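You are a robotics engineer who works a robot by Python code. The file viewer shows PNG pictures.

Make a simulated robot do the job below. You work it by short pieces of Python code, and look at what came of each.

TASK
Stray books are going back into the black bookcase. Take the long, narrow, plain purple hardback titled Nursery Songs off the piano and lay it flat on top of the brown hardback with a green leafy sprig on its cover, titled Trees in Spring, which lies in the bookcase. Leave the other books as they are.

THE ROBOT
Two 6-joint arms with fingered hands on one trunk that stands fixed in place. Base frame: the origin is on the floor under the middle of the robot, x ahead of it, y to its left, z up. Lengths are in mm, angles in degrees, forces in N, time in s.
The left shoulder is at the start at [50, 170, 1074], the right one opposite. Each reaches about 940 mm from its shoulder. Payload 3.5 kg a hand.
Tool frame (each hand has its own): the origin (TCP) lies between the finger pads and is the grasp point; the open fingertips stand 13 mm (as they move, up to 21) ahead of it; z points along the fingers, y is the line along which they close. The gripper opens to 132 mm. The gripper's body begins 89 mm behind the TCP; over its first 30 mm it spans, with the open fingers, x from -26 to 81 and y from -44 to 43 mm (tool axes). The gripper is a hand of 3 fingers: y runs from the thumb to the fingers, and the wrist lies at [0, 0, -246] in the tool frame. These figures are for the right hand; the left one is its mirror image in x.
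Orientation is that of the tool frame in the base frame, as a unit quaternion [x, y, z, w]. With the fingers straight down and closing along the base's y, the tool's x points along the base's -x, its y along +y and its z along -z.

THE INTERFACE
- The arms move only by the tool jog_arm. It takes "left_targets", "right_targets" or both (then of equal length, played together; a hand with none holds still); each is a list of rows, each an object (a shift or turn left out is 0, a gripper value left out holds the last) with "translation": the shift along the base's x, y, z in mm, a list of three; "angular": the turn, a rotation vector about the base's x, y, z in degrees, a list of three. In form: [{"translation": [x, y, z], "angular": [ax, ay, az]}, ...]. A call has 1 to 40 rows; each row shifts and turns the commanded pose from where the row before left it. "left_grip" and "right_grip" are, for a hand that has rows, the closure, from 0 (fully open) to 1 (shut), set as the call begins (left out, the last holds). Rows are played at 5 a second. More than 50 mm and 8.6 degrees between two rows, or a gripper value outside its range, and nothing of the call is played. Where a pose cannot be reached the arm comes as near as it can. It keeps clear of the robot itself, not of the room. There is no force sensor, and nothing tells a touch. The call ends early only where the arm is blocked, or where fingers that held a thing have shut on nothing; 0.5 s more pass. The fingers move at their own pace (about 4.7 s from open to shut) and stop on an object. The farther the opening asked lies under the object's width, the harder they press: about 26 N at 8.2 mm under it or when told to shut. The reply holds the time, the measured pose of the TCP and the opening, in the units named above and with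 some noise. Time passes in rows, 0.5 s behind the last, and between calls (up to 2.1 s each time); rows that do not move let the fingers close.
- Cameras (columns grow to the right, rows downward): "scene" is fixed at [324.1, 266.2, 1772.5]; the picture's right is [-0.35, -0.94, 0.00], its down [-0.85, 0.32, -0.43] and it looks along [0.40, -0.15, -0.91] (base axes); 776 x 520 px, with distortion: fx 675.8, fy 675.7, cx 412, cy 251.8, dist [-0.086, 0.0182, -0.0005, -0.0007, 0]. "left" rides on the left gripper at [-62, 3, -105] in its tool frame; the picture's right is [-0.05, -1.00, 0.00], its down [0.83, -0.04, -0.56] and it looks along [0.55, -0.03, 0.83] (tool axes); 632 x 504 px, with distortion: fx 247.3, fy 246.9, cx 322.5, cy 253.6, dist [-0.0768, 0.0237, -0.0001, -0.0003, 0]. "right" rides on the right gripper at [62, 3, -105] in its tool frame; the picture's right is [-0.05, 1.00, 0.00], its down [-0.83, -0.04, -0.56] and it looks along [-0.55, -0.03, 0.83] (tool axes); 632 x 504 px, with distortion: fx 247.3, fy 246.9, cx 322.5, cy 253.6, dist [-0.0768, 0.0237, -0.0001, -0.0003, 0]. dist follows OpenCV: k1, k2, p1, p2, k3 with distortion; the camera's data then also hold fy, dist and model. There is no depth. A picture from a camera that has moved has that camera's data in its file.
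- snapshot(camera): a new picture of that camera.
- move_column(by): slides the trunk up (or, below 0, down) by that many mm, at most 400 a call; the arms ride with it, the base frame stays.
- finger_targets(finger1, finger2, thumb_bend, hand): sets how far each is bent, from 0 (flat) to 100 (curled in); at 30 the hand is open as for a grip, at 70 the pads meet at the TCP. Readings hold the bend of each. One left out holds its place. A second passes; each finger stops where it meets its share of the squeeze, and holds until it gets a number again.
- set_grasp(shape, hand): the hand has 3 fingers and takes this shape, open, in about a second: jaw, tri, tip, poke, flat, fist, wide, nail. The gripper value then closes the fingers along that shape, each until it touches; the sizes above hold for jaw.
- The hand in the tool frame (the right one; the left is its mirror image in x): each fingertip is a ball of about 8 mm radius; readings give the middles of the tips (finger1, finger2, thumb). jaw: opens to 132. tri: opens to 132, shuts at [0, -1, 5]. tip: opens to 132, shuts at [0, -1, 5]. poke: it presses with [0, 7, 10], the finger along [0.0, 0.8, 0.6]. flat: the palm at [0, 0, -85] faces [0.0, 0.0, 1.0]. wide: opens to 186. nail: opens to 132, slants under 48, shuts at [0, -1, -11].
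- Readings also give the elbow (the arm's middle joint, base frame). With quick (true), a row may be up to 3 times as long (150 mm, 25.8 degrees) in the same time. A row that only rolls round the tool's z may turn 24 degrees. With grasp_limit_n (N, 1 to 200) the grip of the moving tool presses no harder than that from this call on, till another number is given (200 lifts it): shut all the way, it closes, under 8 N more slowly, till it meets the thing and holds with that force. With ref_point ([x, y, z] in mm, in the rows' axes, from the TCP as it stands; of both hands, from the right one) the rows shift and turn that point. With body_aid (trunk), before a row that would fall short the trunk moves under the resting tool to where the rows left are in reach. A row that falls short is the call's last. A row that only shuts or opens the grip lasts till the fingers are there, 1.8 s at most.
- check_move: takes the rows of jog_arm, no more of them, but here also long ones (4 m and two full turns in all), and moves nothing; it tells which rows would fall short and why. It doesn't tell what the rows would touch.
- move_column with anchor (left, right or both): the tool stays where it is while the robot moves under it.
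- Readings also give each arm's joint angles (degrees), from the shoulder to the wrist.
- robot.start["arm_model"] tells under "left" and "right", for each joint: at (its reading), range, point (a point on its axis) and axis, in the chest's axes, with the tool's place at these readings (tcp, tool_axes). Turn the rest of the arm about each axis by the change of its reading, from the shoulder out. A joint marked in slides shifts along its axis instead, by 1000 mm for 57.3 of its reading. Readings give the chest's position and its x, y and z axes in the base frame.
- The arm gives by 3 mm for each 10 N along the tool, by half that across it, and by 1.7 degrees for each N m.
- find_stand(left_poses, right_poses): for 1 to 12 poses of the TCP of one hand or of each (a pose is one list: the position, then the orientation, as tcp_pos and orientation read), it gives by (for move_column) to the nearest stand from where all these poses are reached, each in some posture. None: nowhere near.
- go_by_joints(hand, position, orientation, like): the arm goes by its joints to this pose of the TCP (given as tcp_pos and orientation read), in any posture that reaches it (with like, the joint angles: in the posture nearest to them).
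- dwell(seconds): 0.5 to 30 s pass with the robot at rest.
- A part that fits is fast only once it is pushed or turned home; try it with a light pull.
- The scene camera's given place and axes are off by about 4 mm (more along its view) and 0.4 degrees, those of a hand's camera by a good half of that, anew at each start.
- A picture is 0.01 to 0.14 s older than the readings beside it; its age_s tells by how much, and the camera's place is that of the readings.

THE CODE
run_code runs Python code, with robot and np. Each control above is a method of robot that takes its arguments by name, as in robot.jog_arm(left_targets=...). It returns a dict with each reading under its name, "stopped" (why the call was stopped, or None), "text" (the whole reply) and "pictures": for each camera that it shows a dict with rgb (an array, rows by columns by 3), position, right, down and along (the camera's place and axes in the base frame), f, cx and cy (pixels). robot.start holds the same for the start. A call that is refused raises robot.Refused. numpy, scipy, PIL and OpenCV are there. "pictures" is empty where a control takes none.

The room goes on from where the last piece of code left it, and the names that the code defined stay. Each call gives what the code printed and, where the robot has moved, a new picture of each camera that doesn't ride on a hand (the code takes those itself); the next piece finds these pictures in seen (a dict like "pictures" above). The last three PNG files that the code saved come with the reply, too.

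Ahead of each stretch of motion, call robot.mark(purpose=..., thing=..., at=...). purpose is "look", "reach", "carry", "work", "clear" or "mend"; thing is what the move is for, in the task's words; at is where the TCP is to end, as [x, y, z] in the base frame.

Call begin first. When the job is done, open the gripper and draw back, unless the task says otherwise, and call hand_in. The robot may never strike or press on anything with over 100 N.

Request:
begin()

```text
The code runs in /workdir/runs/start0.
clock: 0.0
left_tcp_pos: [555.5, 375.2, 1076.0]
left_orientation: [-0.001, 1.0, 0.001, 0.0]
left_width: 132.0
left_shape: jaw
left_bend: [30.0, 30.0, 30.0]
left_fingertips: [[-11.6, 74.7, 4.6], [12.1, 74.6, 4.3], [-0.2, -75.5, 3.9]]
left_joint angles: [22.1, 114.6, 0.0, 10.3, 0.0, -114.6, 67.9]
left_elbow: [471.0, 340.4, 1283.6]
right_tcp_pos: [638.1, -200.6, 1072.4]
right_orientation: [-0.001, 1.0, 0.0, 0.0]
right_width: 132.1
right_shape: jaw
right_bend: [30.0, 30.0, 30.0]
right_fingertips: [[12.4, 74.0, 4.3], [-12.6, 74.1, 4.9], [-0.3, -74.4, 3.2]]
right_joint angles: [3.0, 112.6, 0.0, 12.5, 0.0, -112.6, -93.0]
right_elbow: [545.3, -196.1, 1277.5]
trunk travel left (down, up): [-559.0, 151.0]
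chest position: [-0.5, 0.4, 1073.9]
chest axes: [[1.0, 0.0, -0.0002], [0.0, 1.0, -0.0002], [0.0002, 0.0002, 1.0]]
at 0 s; pictures: scene
```

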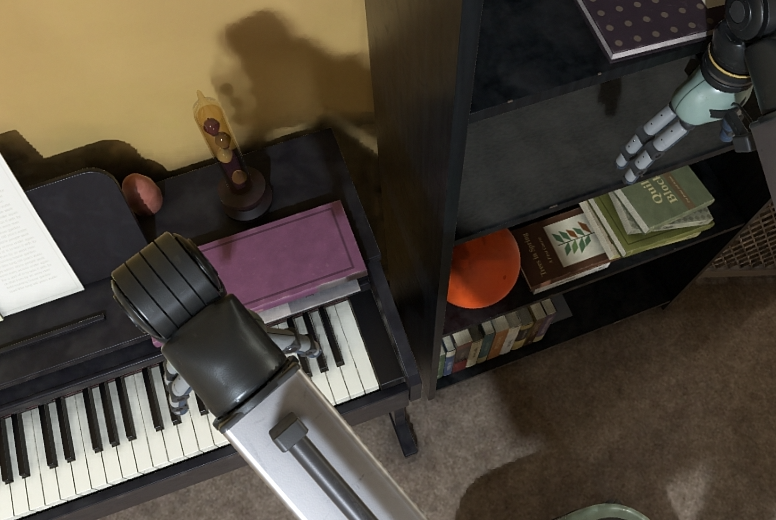

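```python
import numpy as np, cv2, json
from PIL import Image
print({k:(v if k!='pictures' else list(v.keys())) for k,v in robot.start.items()})
P={}
for c in ['scene','left','right']:
    r=robot.snapshot(camera=c)
    p=r['pictures'][c]
    P[c]=p
    print({k:v for k,v in p.items() if k!='rgb'})
    im=Image.fromarray(p['rgb']); im=im.resize((im.width*2,im.height*2),Image.LANCZOS); im.save(f'{c}0.png')
```

```text
{'stopped': None, 'text': 'clock: 0.0\nleft_tcp_pos: [555.5, 375.2, 1076.0]\nleft_orientation: [-0.001, 1.0, 0.001, 0.0]\nleft_width: 132.0\nleft_shape: jaw\nleft_bend: [30.0, 30.0, 30.0]\nleft_fingertips: [[-11.6, 74.7, 4.6], [12.1, 74.6, 4.3], [-0.2, -75.5, 3.9]]\nleft_joint angles: [22.1, 114.6, 0.0, 10.3, 0.0, -114.6, 67.9]\nleft_elbow: [471.0, 340.4, 1283.6]\nright_tcp_pos: [638.1, -200.6, 1072.4]\nright_orientation: [-0.001, 1.0, 0.0, 0.0]\nright_width: 132.1\nright_shape: jaw\nright_bend: [30.0, 30.0, 30.0]\nright_fingertips: [[12.4, 74.0, 4.3], [-12.6, 74.1, 4.9], [-0.3, -74.4, 3.2]]\nright_joint angles: [3.0, 112.6, 0.0, 12.5, 0.0, -112.6, -93.0]\nright_elbow: [545.3, -196.1, 1277.5]\ntrunk travel left (down, up): [-559.0, 151.0]\nchest position: [-0.5, 0.4, 1073.9]\nchest axes: [[1.0, 0.0, -0.0002], [0.0, 1.0, -0.0002], [0.0002, 0.0002, 1.0]]', 'clock': 0.0, 'left_tcp_pos': [555.5, 375.2, 1076.0], 'left_orientation': [-0.001, 1.0, 0.001, 0.0], 'left_width': 132.0, 'left_shape': 'jaw', 'left_bend': [30.0, 30.0, 30.0], 'left_fingertips': [[-11.6, 74.7, 4.6], [12.1, 74.6, 4.3], [-0.2, -75.5, 3.9]], 'left_joint angles': [22.1, 114.6, 0.0, 10.3, 0.0, -114.6, 67.9], 'left_elbow': [471.0, 340.4, 1283.6], 'right_tcp_pos': [638.1, -200.6, 1072.4], 'right_orientation': [-0.001, 1.0, 0.0, 0.0], 'right_width': 132.1, 'right_shape': 'jaw', 'right_bend': [30.0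, 30.0, 30.0], 'right_fingertips': [[12.4, 74.0, 4.3], [-12.6, 74.1, 4.9], [-0.3, -74.4, 3.2]], 'right_joint angles': [3.0, 112.6, 0.0, 12.5, 0.0, -112.6, -93.0], 'right_elbow': [545.3, -196.1, 1277.5], 'trunk travel left (down, up)': [-559.0, 151.0], 'chest position': [-0.5, 0.4, 1073.9], 'chest axes': [[1.0, 0.0, -0.0002], [0.0, 1.0, -0.0002], [0.0002, 0.0002, 1.0]], 'pictures': ['scene', 'right', 'left'], 'arm_model': {'left': {'at': [22.1, 114.63, 0.01, 10.28, 0.0, -114.63, 67.9], 'range': [[-107.0, 107.0], [38.0, 138.0], [0.0, 0.0], [0.0, 16.0], [-164.0, 164.0], [-115.0, 115.0], [-172.0, 172.0]], 'point': [[49.8, 169.8, -129.3], [49.8, 169.8, 0.7], [302.4, 272.3, 125.9], [470.3, 340.5, 209.0], [470.3, 340.5, 209.0], [554.5, 374.7, 250.7], [554.5, 374.7, 185.7]], 'axis': [[-0.0002, -0.0002, 1.0], [0.3762, -0.9265, -0.0001], [0.0, 0.0, 0.0], [0.8421, 0.3419, 0.4171], [-0.8421, -0.3419, -0.4171], [0.3762, -0.9265, -0.0001], [-0.0003, -0.0002, 1.0]], 'slides': [False, False, False, True, False, False, False], 'tcp': [554.6, 374.7, 4.4], 'tool_axes': [[-1.0, 0.0, -0.0003], [0.0, 1.0, 0.0002], [0.0003, 0.0002, -1.0]]}, 'right': {'at': [3.0, 112.61, 0.0, 12.5, 0.0, -112.61, -93.0], 'range': [[-107.0, 107.0], [38.0, 138.0], [0.0, 0.0], [0.0, 16.0], [-164.0, 164.0], [-115.0, 115.0], [-172.0, 172.0]], 'point': [[49.8, -170.2, -129.3], [49.8, -170.2, 0.7], [326.3, -184.7, 116.1], [545.9, -196.3, 207.8], [545.9, -196.3, 207.8], [638.1, -201.1, 246.2], [638.1, -201.1, 181.2]], 'axis': [[0.0002, 0.0002, -1.0], [-0.0523, -0.9986, -0.0002], [0.0, 0.0, 0.0], [0.9218, -0.0484, 0.3847], [0.9218, -0.0484, 0.3847], [-0.0523, -0.9986, -0.0002], [0.0003, 0.0002, -1.0]], 'slides': [False, False, False, True, False, False, False], 'tcp': [638.1, -201.1, -0.1], 'tool_axes': [[-1.0, 0.0, -0.0003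], [0.0, 1.0, 0.0002], [0.0003, 0.0002, -1.0]]}}}
{'position': array([ 324.1,  266.2, 1772.5]), 'right': array([-0.3542, -0.9352,  0.    ]), 'down': array([-0.8463,  0.3206, -0.4254]), 'along': array([ 0.3979, -0.1507, -0.905 ]), 'f': 675.8, 'cx': 412.0, 'cy': 251.8, 'fy': 675.7, 'dist': array([-0.086 ,  0.0182, -0.0005, -0.0007,  0.    ]), 'model': 'radial', 'age_s': 0.096}
{'position': array([ 615.6,  378.6, 1180.4]), 'right': array([ 5.080e-02, -9.988e-01, -2.000e-04]), 'down': array([-0.8308, -0.0424,  0.5549]), 'along': array([-0.5542, -0.0281, -0.8319]), 'f': 247.3, 'cx': 322.5, 'cy': 253.6, 'fy': 246.9, 'dist': array([-0.0768,  0.0237, -0.0001, -0.0003,  0.    ]), 'model': 'radial', 'age_s': 0.027}
{'position': array([ 578.1, -197.5, 1175.4]), 'right': array([ 5.300e-02,  9.985e-01, -5.000e-04]), 'down': array([ 0.8304, -0.0438,  0.5554]), 'along': array([ 0.5547, -0.0298, -0.8315]), 'f': 247.3, 'cx': 322.5, 'cy': 253.6, 'fy': 246.9, 'dist': array([-0.0768,  0.0237, -0.0001, -0.0003,  0.    ]), 'model': 'radial', 'age_s': 0.027}
at 0 s; pictures: scene0.png, left0.png, right0.png
```

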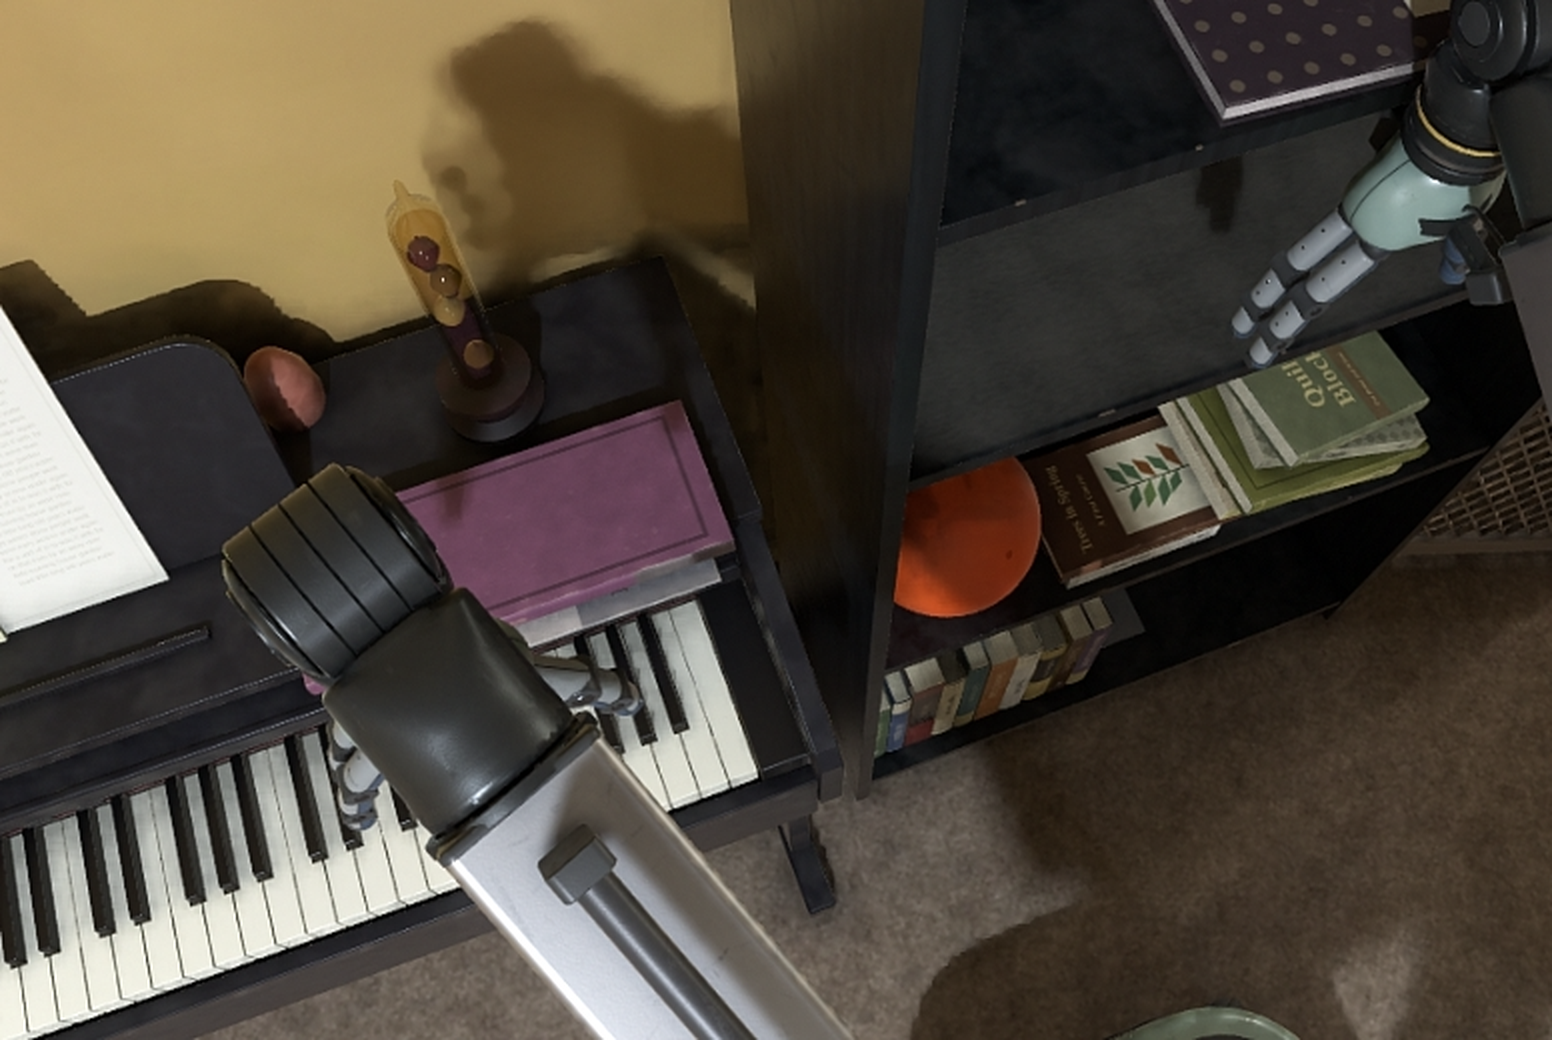

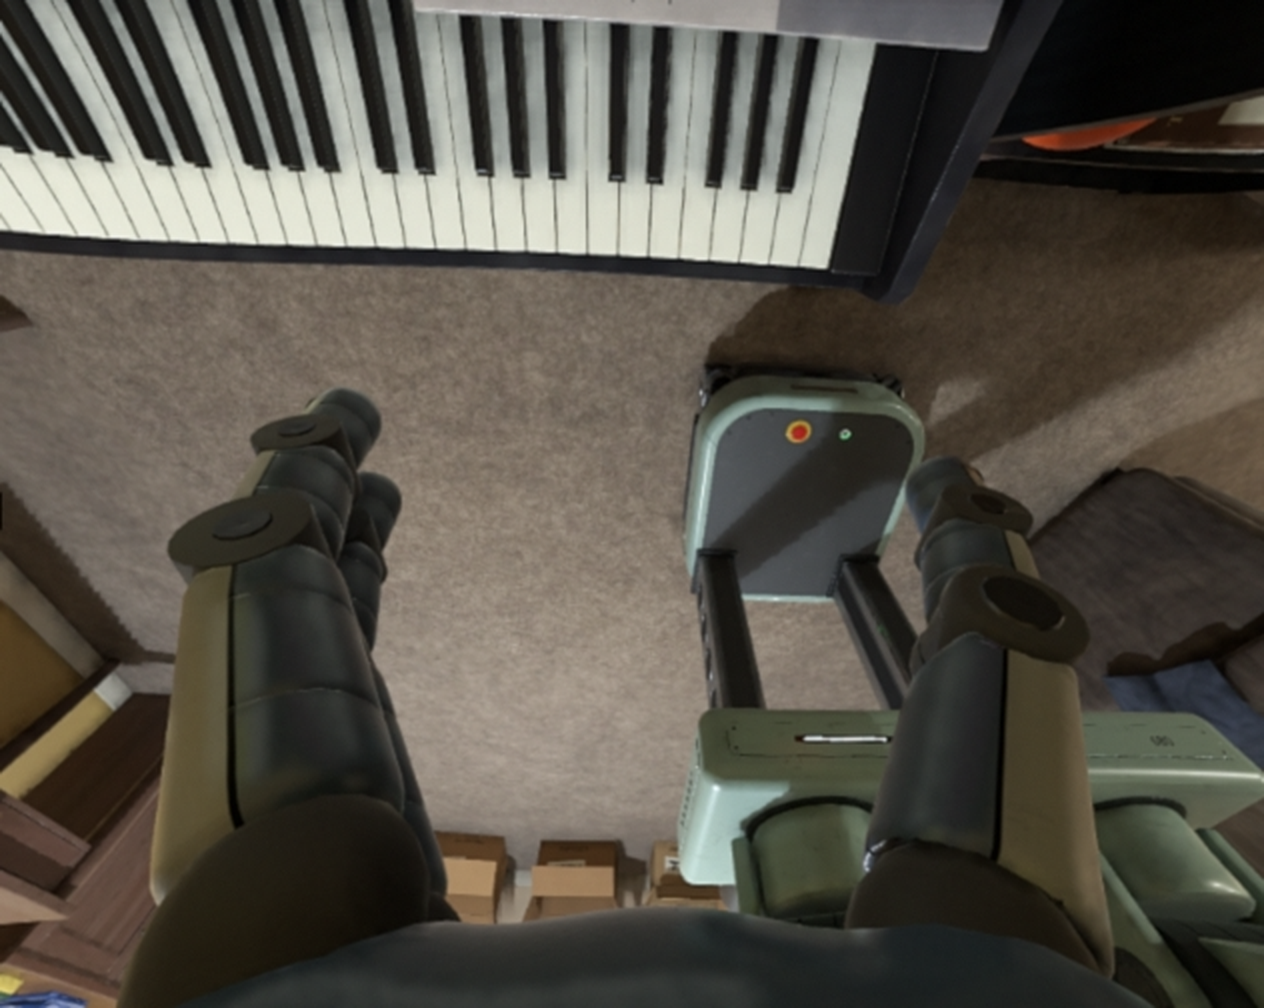

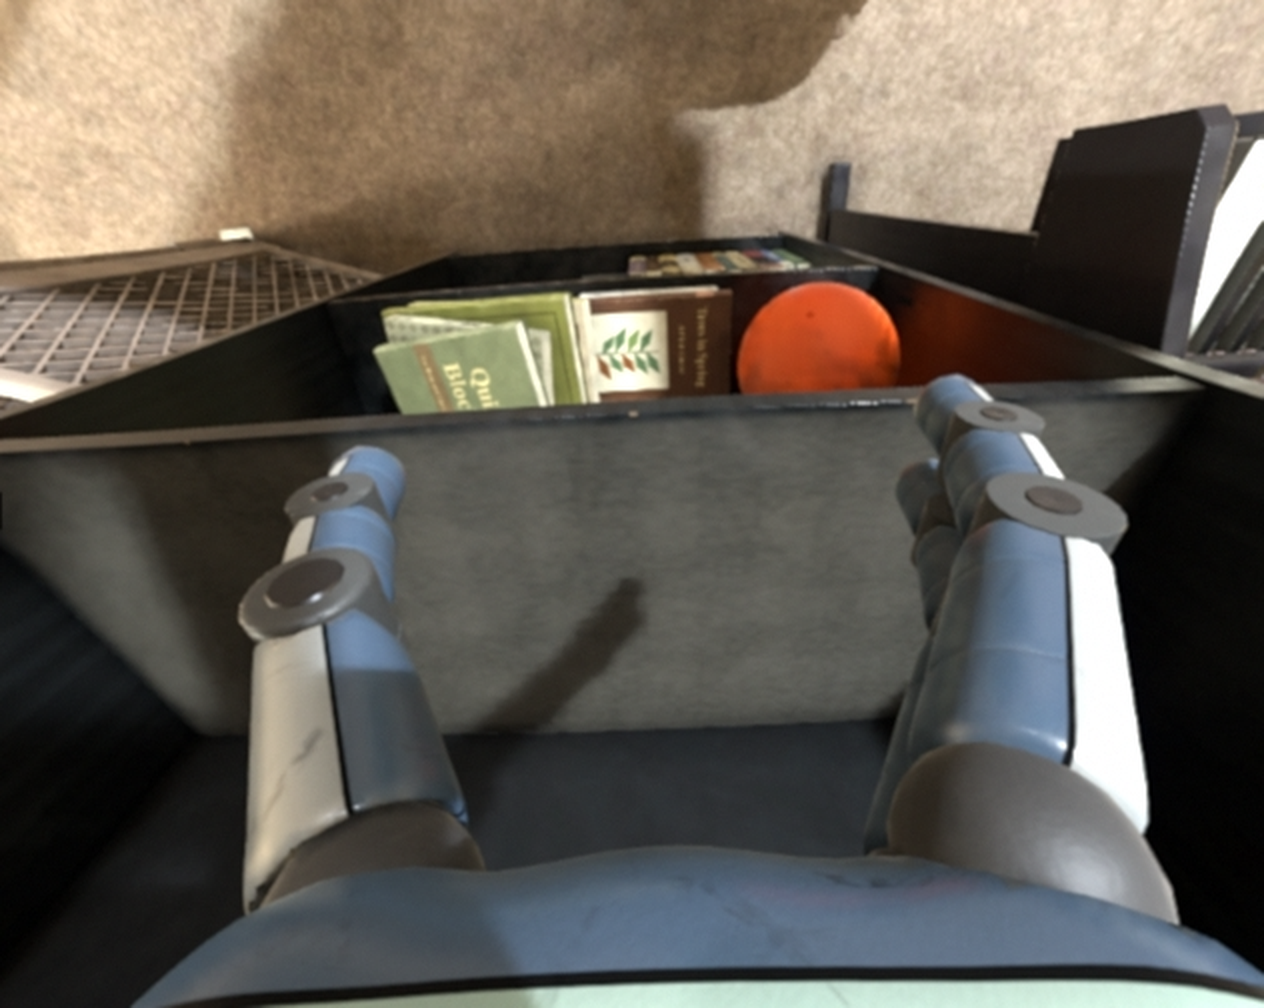

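```python
def Kd(p):
    return np.array([[p['f'],0,p['cx']],[0,p.get('fy',p['f']),p['cy']],[0,0,1.]]), np.array(p['dist'],float)
def Rcam(p):
    return np.array([p['right'],p['down'],p['along']],float)
def ray(p,u,v):
    K,d=Kd(p)
    n=cv2.undistortPointsIter(np.array([[[u,v]]],float),K,d,None,None,(cv2.TERM_CRITERIA_COUNT|cv2.TERM_CRITERIA_EPS,100,1e-10))[0,0]
    w=Rcam(p).T@np.array([n[0],n[1],1.]); return np.array(p['position'],float),w/np.linalg.norm(w)
def proj(p,X):
    K,d=Kd(p); X=np.atleast_2d(np.array(X,float))
    c=(Rcam(p)@(X-np.array(p['position'])).T).T
    return cv2.projectPoints(c,np.zeros(3),np.zeros(3),K,d)[0][:,0]
def onz(p,u,v,z):
    o,w=ray(p,u,v); return o+w*(z-o[2])/w[2]
def onx(p,u,v,x):
    o,w=ray(p,u,v); return o+w*(x-o[0])/w[0]
def ony(p,u,v,y):
    o,w=ray(p,u,v); return o+w*(y-o[1])/w[1]
def tri(*obs):
    A=np.zeros((3,3));b=np.zeros(3);rs=[]
    for p,u,v in obs:
        o,w=ray(p,u,v); M=np.eye(3)-np.outer(w,w);A+=M;b+=M@o;rs.append((o,M))
    X=np.linalg.solve(A,b); return X.round(1),[round(float(np.linalg.norm(M@(X-o))),1) for o,M in rs]
def crop(p,box,s,name,gamma=1.0,grid=20):
    x0,y0,x1,y1=box
    a=p['rgb'][y0:y1,x0:x1].astype(float)/255
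    a=(a**gamma*255).astype(np.uint8)
    a=cv2.resize(a,None,fx=s,fy=s,interpolation=cv2.INTER_CUBIC)
    a=np.ascontiguousarray(a)
    if grid:
        for x in range((x0//grid+1)*grid,x1,grid):
            X=int((x-x0+.5)*s); cv2.line(a,(X,0),(X,8),(0,255,255),1); cv2.putText(a,str(x),(X-12,20),0,0.4,(0,255,255),1)
            for y in range((y0//grid+1)*grid,y1,grid):
                Y=int((y-y0+.5)*s); cv2.circle(a,(X,Y),1,(0,255,255),-1)
        for y in range((y0//grid+1)*grid,y1,grid):
            Y=int((y-y0+.5)*s); cv2.line(a,(0,Y),(8,Y),(0,255,255),1); cv2.putText(a,str(y),(10,Y+4),0,0.4,(0,255,255),1)
    Image.fromarray(a).save(name)
crop(P['scene'],(140,170,420,370),5,'a.png',0.7)
crop(P['scene'],(430,140,740,340),5,'b.png',0.6)
crop(P['right'],(160,100,480,230),5,'c.png',0.7)
```

```text
at 0 s; pictures: a.png, b.png, c.png
```

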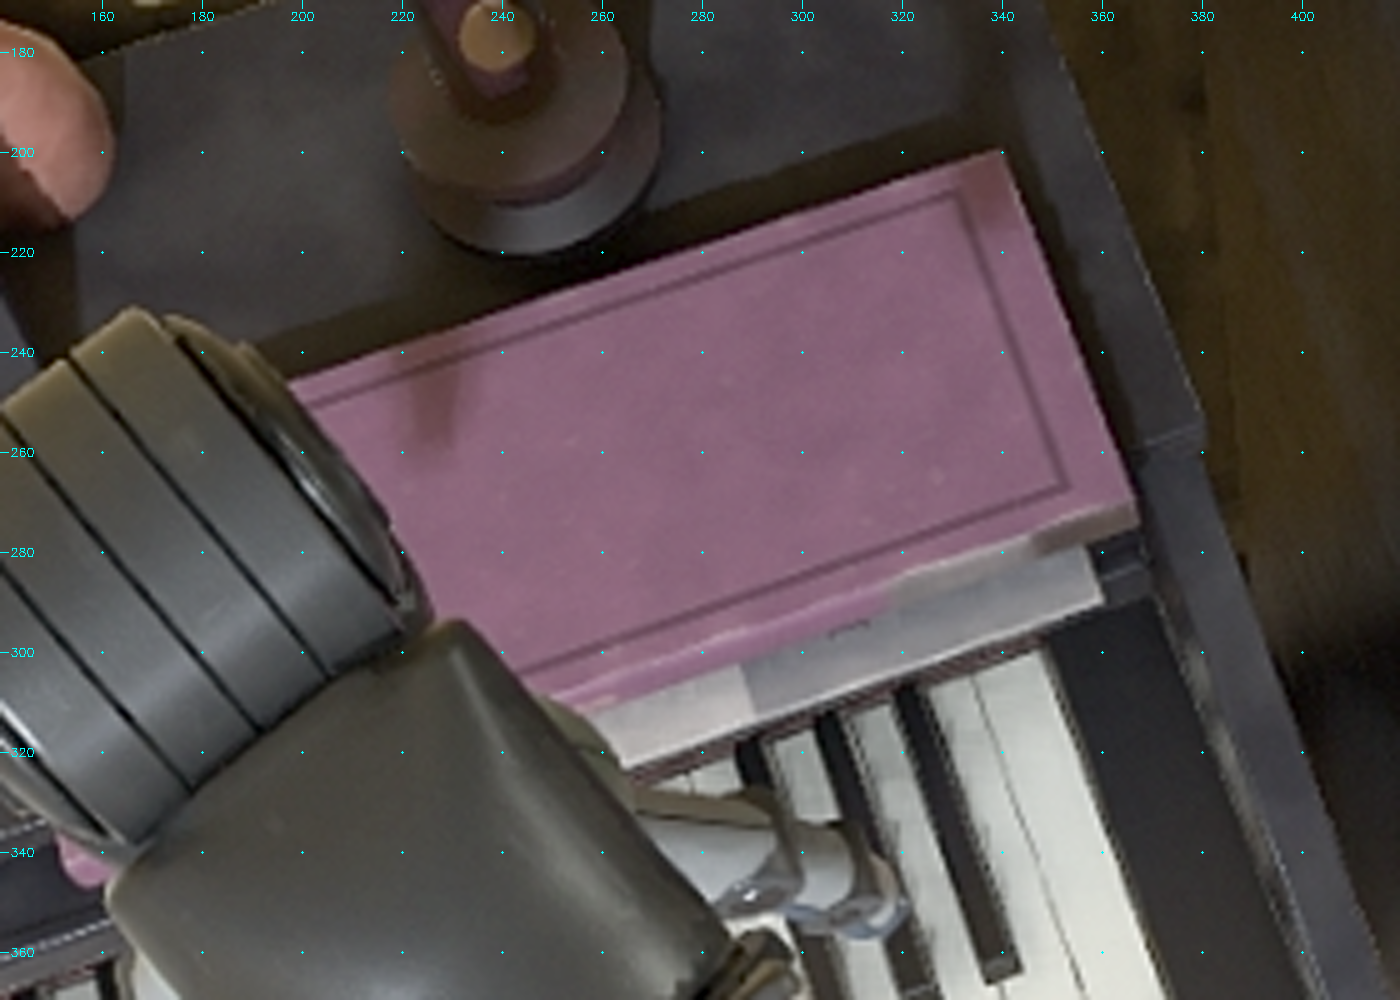

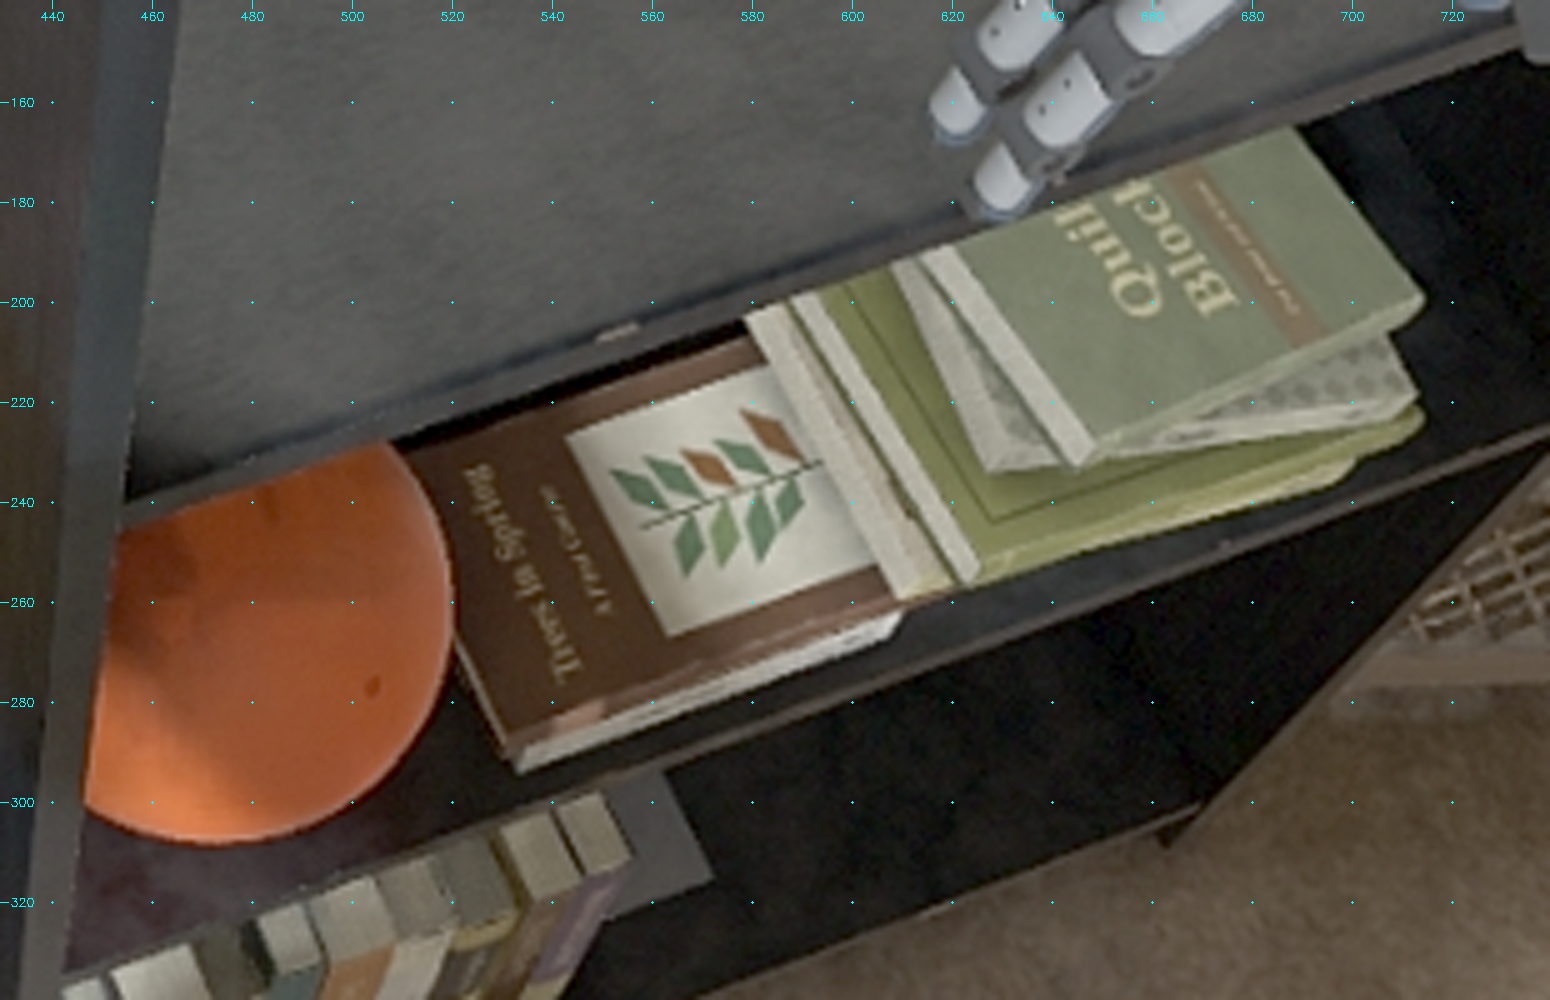

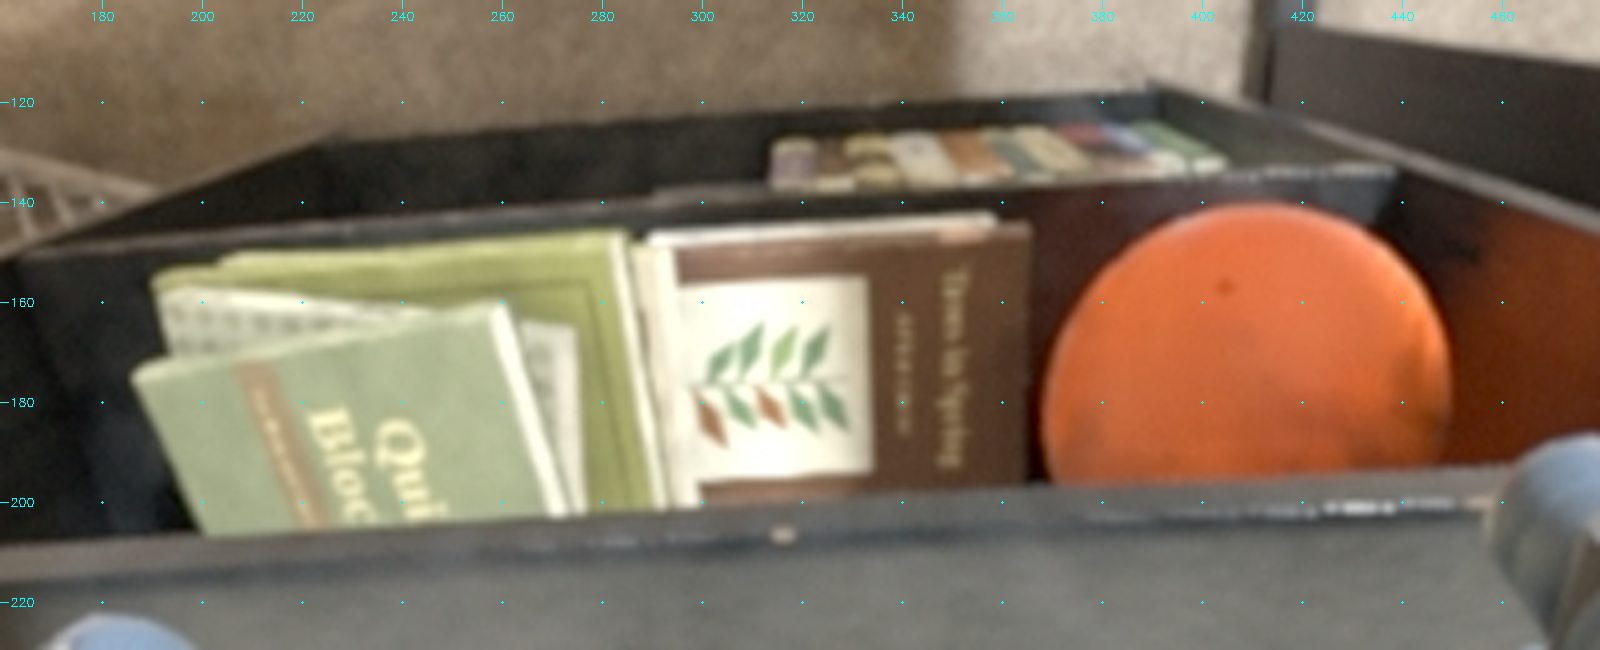

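```python
S,L,R=P['scene'],P['left'],P['right']
for n,a,b in [('panel front',(563.5,266.5),(332.5,155)),('panel back',(543,227),(334,193.5)),('brown FL top',(530.5,288),(365.5,145)),
 ('chip1',(641,175),(316,206.5)),('chip2',(553,206),(455,200)),('bowl dot',(504,277),(404.5,157)),('green FR',(714,199),(186,174)),('green FL',(649,228),(257.5,161)),
 ('olive FL',(625,252),(282,147)),('olive FR',(714,222),(190,155)),('white low FL',(534,293.5),(358,142.5)),('white low FR',(607,268),(289.5,146)),('case foot R',(663,309),(227,126)),('redleaf',(582.5,227),(301.5,183.5)),('redleaf2',(571.5,233),(313.5,181))]:
    print(n,tri((S,*a),(R,*b)))
crop(P['left'],(180,0,632,160),3,'a.png',0.6)
crop(P['scene'],(280,250,480,470),5,'b.png',0.6)
crop(P['right'],(380,30,632,230),5,'c.png',0.6)
```

```text
panel front (array([ 698.2, -181.3,  619.6]), [3.7, 3.7])
panel back (array([ 787.2, -181.1,  617. ]), [4.5, 4.5])
brown FL top (array([ 683.7, -108.7,  607.8]), [4.5, 4.5])
chip1 (array([ 668.4, -207.8,  972.3]), [4.5, 4.5])
chip2 (array([673.9, -76. , 957.5]), [4.4, 4.4])
bowl dot (array([693.1, -46.9, 691.3]), [4.1, 4.1])
green FR (array([ 685.5, -449.1,  737. ]), [0.2, 0.2])
green FL (array([ 678.5, -318.1,  721.4]), [2.9, 2.9])
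olive FL (array([ 666. , -278.2,  675.3]), [3.7, 3.7])
olive FR (array([ 663.3, -461.7,  679.8]), [0.8, 0.8])
white low FL (array([ 682.7, -121. ,  573.8]), [3.5, 3.5])
white low FR (array([ 681. , -277.9,  574.2]), [2.5, 2.5])
case foot R (array([ 668.1, -588.7,   80.5]), [1.2, 1.2])
redleaf (array([ 760.6, -254.9,  614.3]), [5.0, 5.0])
redleaf2 (array([ 754.4, -226.5,  619.9]), [5.0, 5.0])
at 0 s; pictures: a.png, b.png, c.png
```

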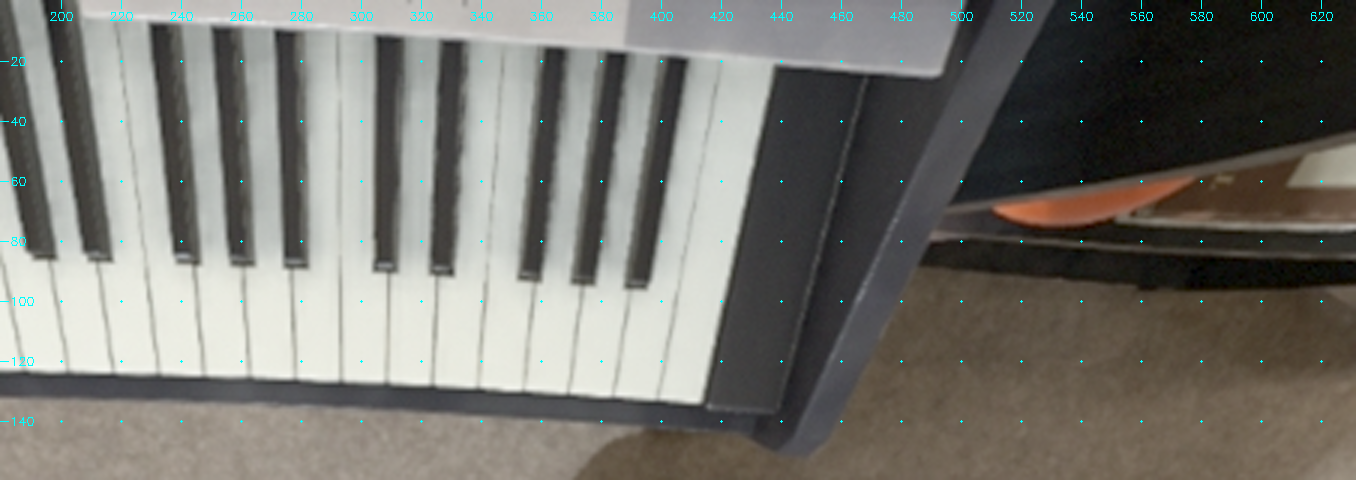

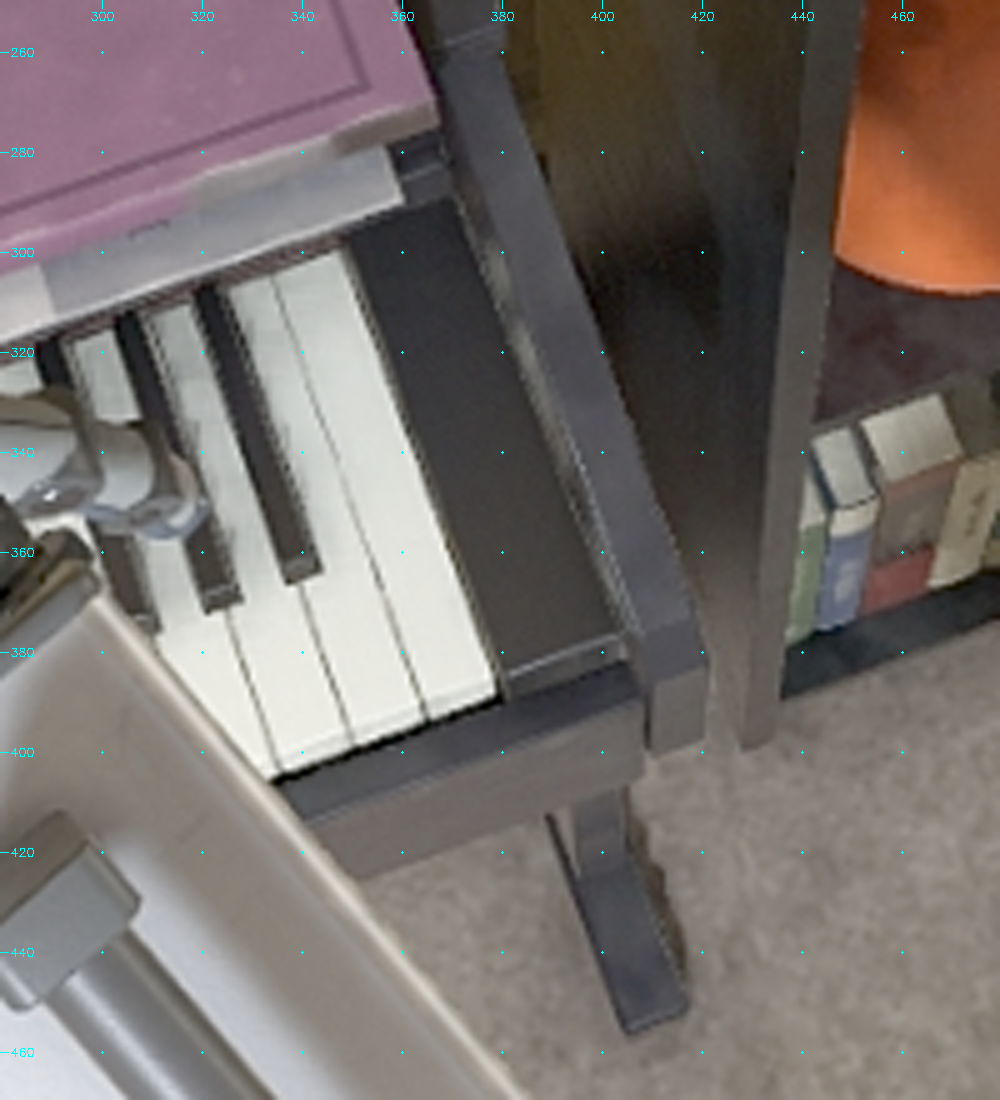

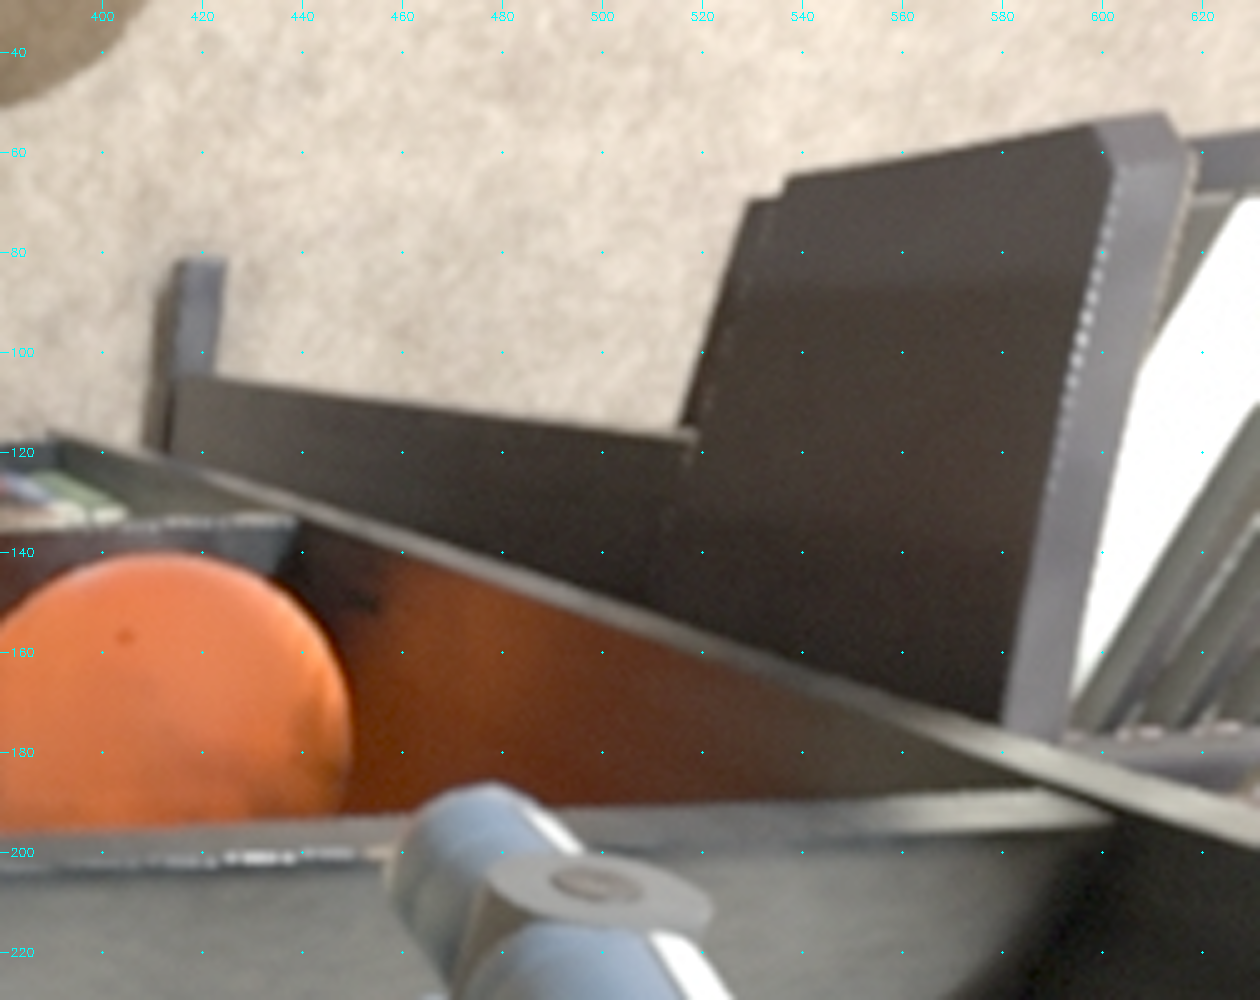

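```python
for n,a,b in [('grey corner',(360,290),(493,24.5)),('grey shadow edge',(290.5,314),(388,17)),('key corner',(379,387.5),(414,134)),('black key last',(340,362.5),(392,93.5)),('black key 2',(324,368.5),(374,92.5)),('side front',(420,384),(450,151))]:
    print(n,tri((S,*a),(L,*b)))
print(tri((S,530.5,288),(L,551,71)))
for z in [880,900,920,940,960]:
    print(z,[onz(S,*a,z).round(0) for a in [(339.5,200),(366.5,269.5),(151,338),(198,246)]])
print(onz(L,208,6,900),onz(L,493,24.5,900))
```

```text
grey corner (array([690.8, 208.3, 858.7]), [4.4, 4.4])
grey shadow edge (array([688.6, 315. , 864. ]), [5.2, 5.2])
key corner (array([571.8, 228. , 758.2]), [4.0, 4.0])
black key last (array([626.1, 273.1, 764.9]), [6.6, 6.6])
black key 2 (array([625.3, 299.5, 767.5]), [6.8, 6.8])
side front (array([552.3, 168.3, 770. ]), [3.4, 3.4])
(array([ 701.5, -126.6,  534.1]), [10.0, 10.0])
880 [array([837., 190., 880.]), array([713., 189., 880.]), array([721., 505., 880.]), array([837., 410., 880.])]
900 [array([825., 191., 900.]), array([705., 191., 900.]), array([712., 500., 900.]), array([826., 407., 900.])]
920 [array([814., 193., 920.]), array([696., 192., 920.]), array([703., 494., 920.]), array([814., 403., 920.])]
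940 [array([802., 195., 940.]), array([687., 194., 940.]), array([694., 489., 940.]), array([803., 400., 940.])]
960 [array([791., 196., 960.]), array([678., 196., 960.]), array([685., 484., 960.]), array([791., 397., 960.])]
[676.12065306 478.80266327 900.        ] [677.54568842 232.21945118 900.        ]
at 0 s; pictures: none, as the robot has not moved
```

```python
def snap(c,n=6):
    ps=[];rs=[]
    for i in range(n):
        r=robot.snapshot(camera=c); ps.append(r['pictures'][c]); rs.append(r)
    p=dict(ps[-1]); p['rgb']=np.mean([q['rgb'].astype(float) for q in ps],0).round().astype(np.uint8)
    for k in ['position','right','down','along']: p[k]=np.mean([q[k] for q in ps],0)
    U,_,Vt=np.linalg.svd(Rcam(p)); M=U@Vt; p['right'],p['down'],p['along']=M
    p['sd']=np.std([q['position'] for q in ps],0); p['reply']={k:v for k,v in rs[-1].items() if k!='pictures'}
    return p
S=snap('scene',8);L=snap('left',8);R=snap('right',8)
print(L['position'],L['sd'],R['position'],R['sd'],L['reply'])
S0,L0,R0=S,L,R
crop(S,(270,185,400,335),8,'a.png',0.55,10)
crop(S,(0,220,240,440),5,'b.png',0.5)
crop(S,(360,0,776,420),3,'c.png',0.5)
```

```text
[ 615.6  378.6 1180.4] [0.00000000e+00 5.68434189e-14 2.27373675e-13] [ 578.1 -197.5 1175.4] [0.00000000e+00 0.00000000e+00 2.27373675e-13] {'stopped': None, 'text': 'taken', 'taken': ''}
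at 0 s; pictures: a.png, b.png, c.png
```

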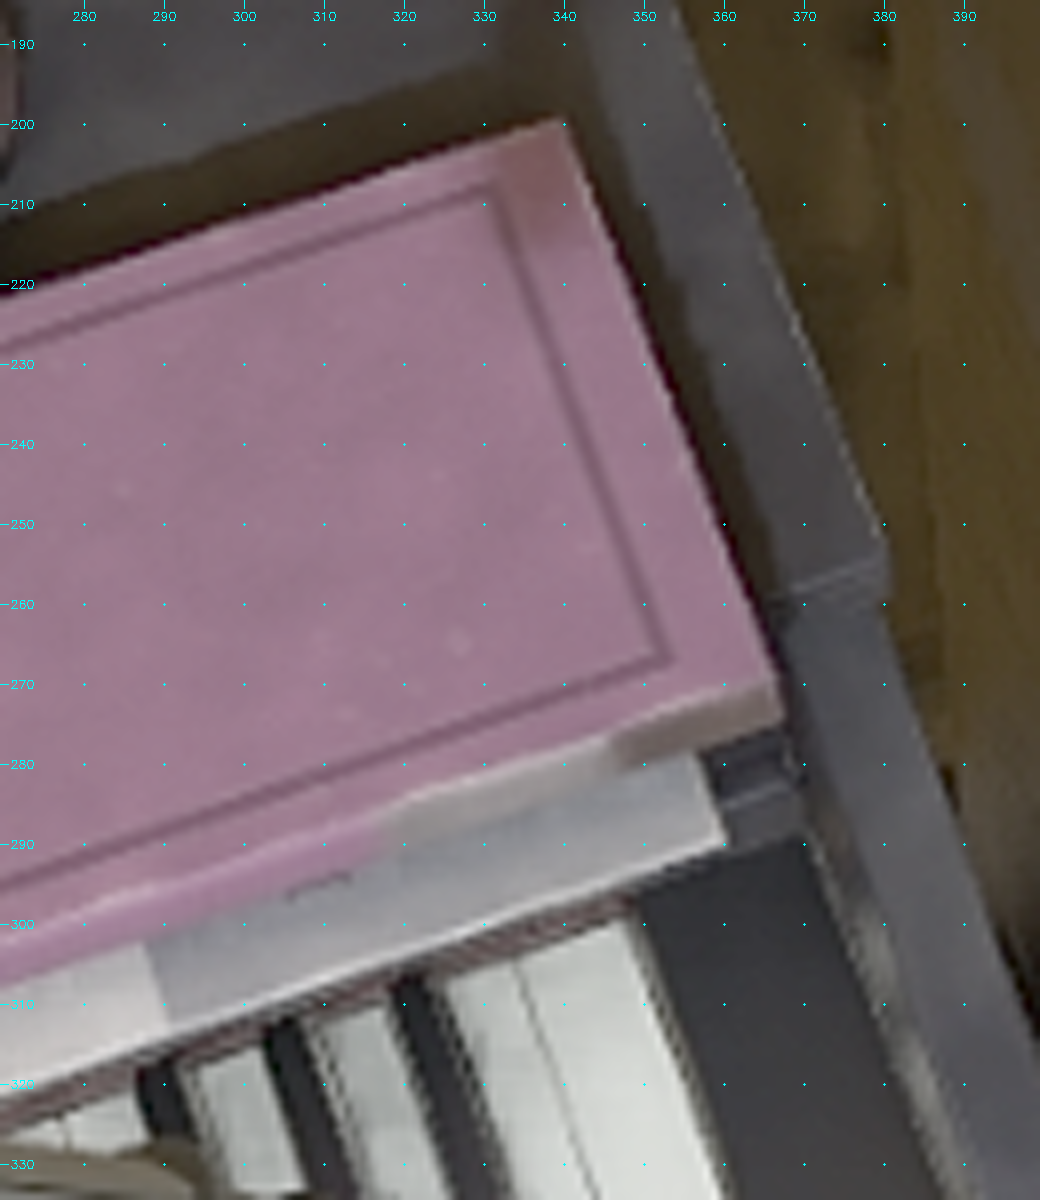

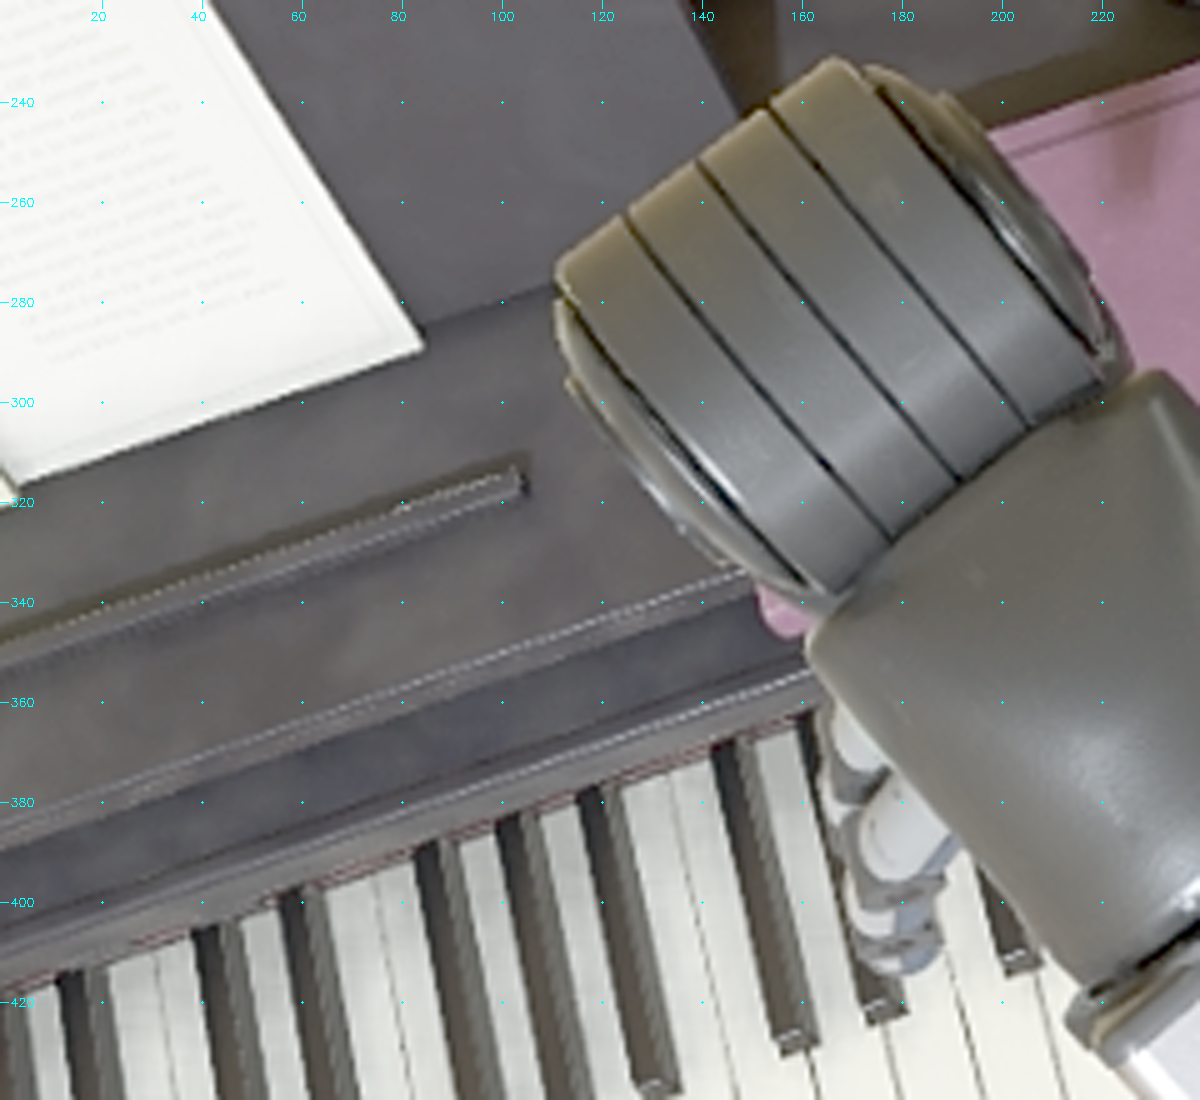

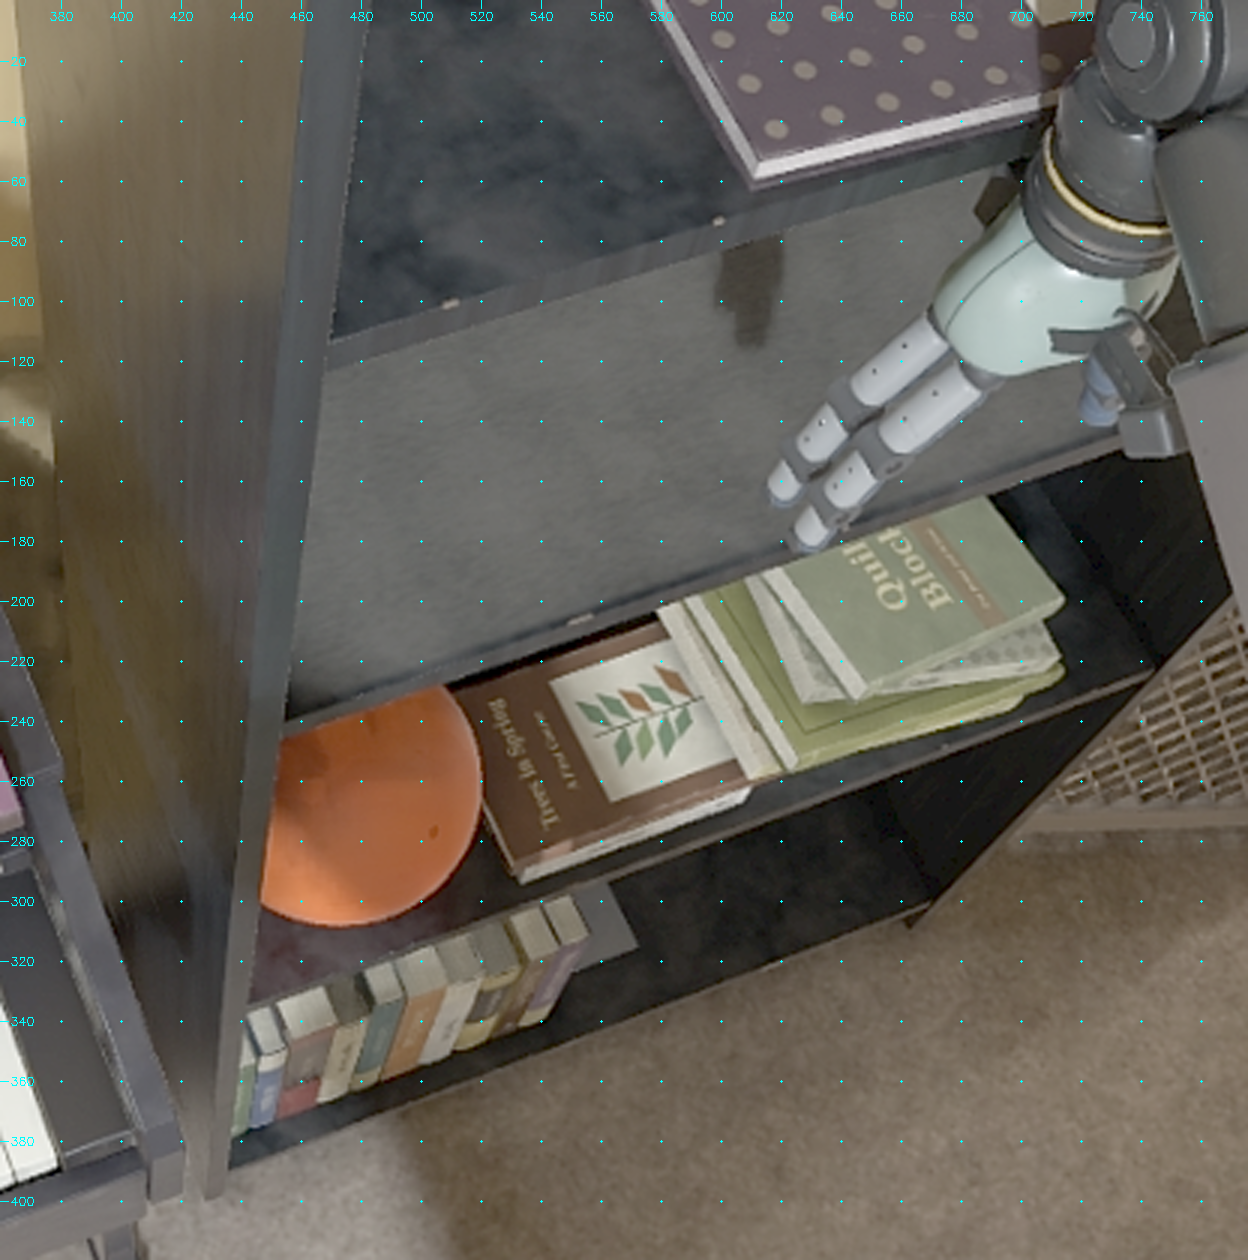

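```python
from scipy.spatial.transform import Rotation as Rot
tips=np.array([(626,-126.8,1068.5),(650.5,-126.8,1068.5),(543.2,449.6,1072.5),(567,449.6,1072.5),(555.3,299.8,1073)])
print(proj(S,tips))
def circ(p,pts,box,s,name,r=8,gamma=0.6,grid=10):
    crop(p,box,s,name,gamma,grid); a=np.array(Image.open(name))
    for X,(u,v) in zip(pts,proj(p,pts)):
        rr=r*p['f']/((X-p['position'])@p['along'])
        cv2.circle(a,(int((u-box[0]+.5)*s),int((v-box[1]+.5)*s)),max(2,int(rr*s)),(255,0,0),1)
    Image.fromarray(a).save(name)
circ(S,tips,(590,130,670,200),10,'a.png')
circ(S,tips,(150,320,340,430),7,'b.png')
crop(R,(0,100,632,400),2,'c.png',0.5)
```

```text
[[625.54537101 184.57893759]
 [616.06626686 168.55228523]
 [172.74581173 416.05099306]
 [167.79062172 394.88123716]
 [306.05952694 357.11626458]]
at 0 s; pictures: a.png, b.png, c.png
```

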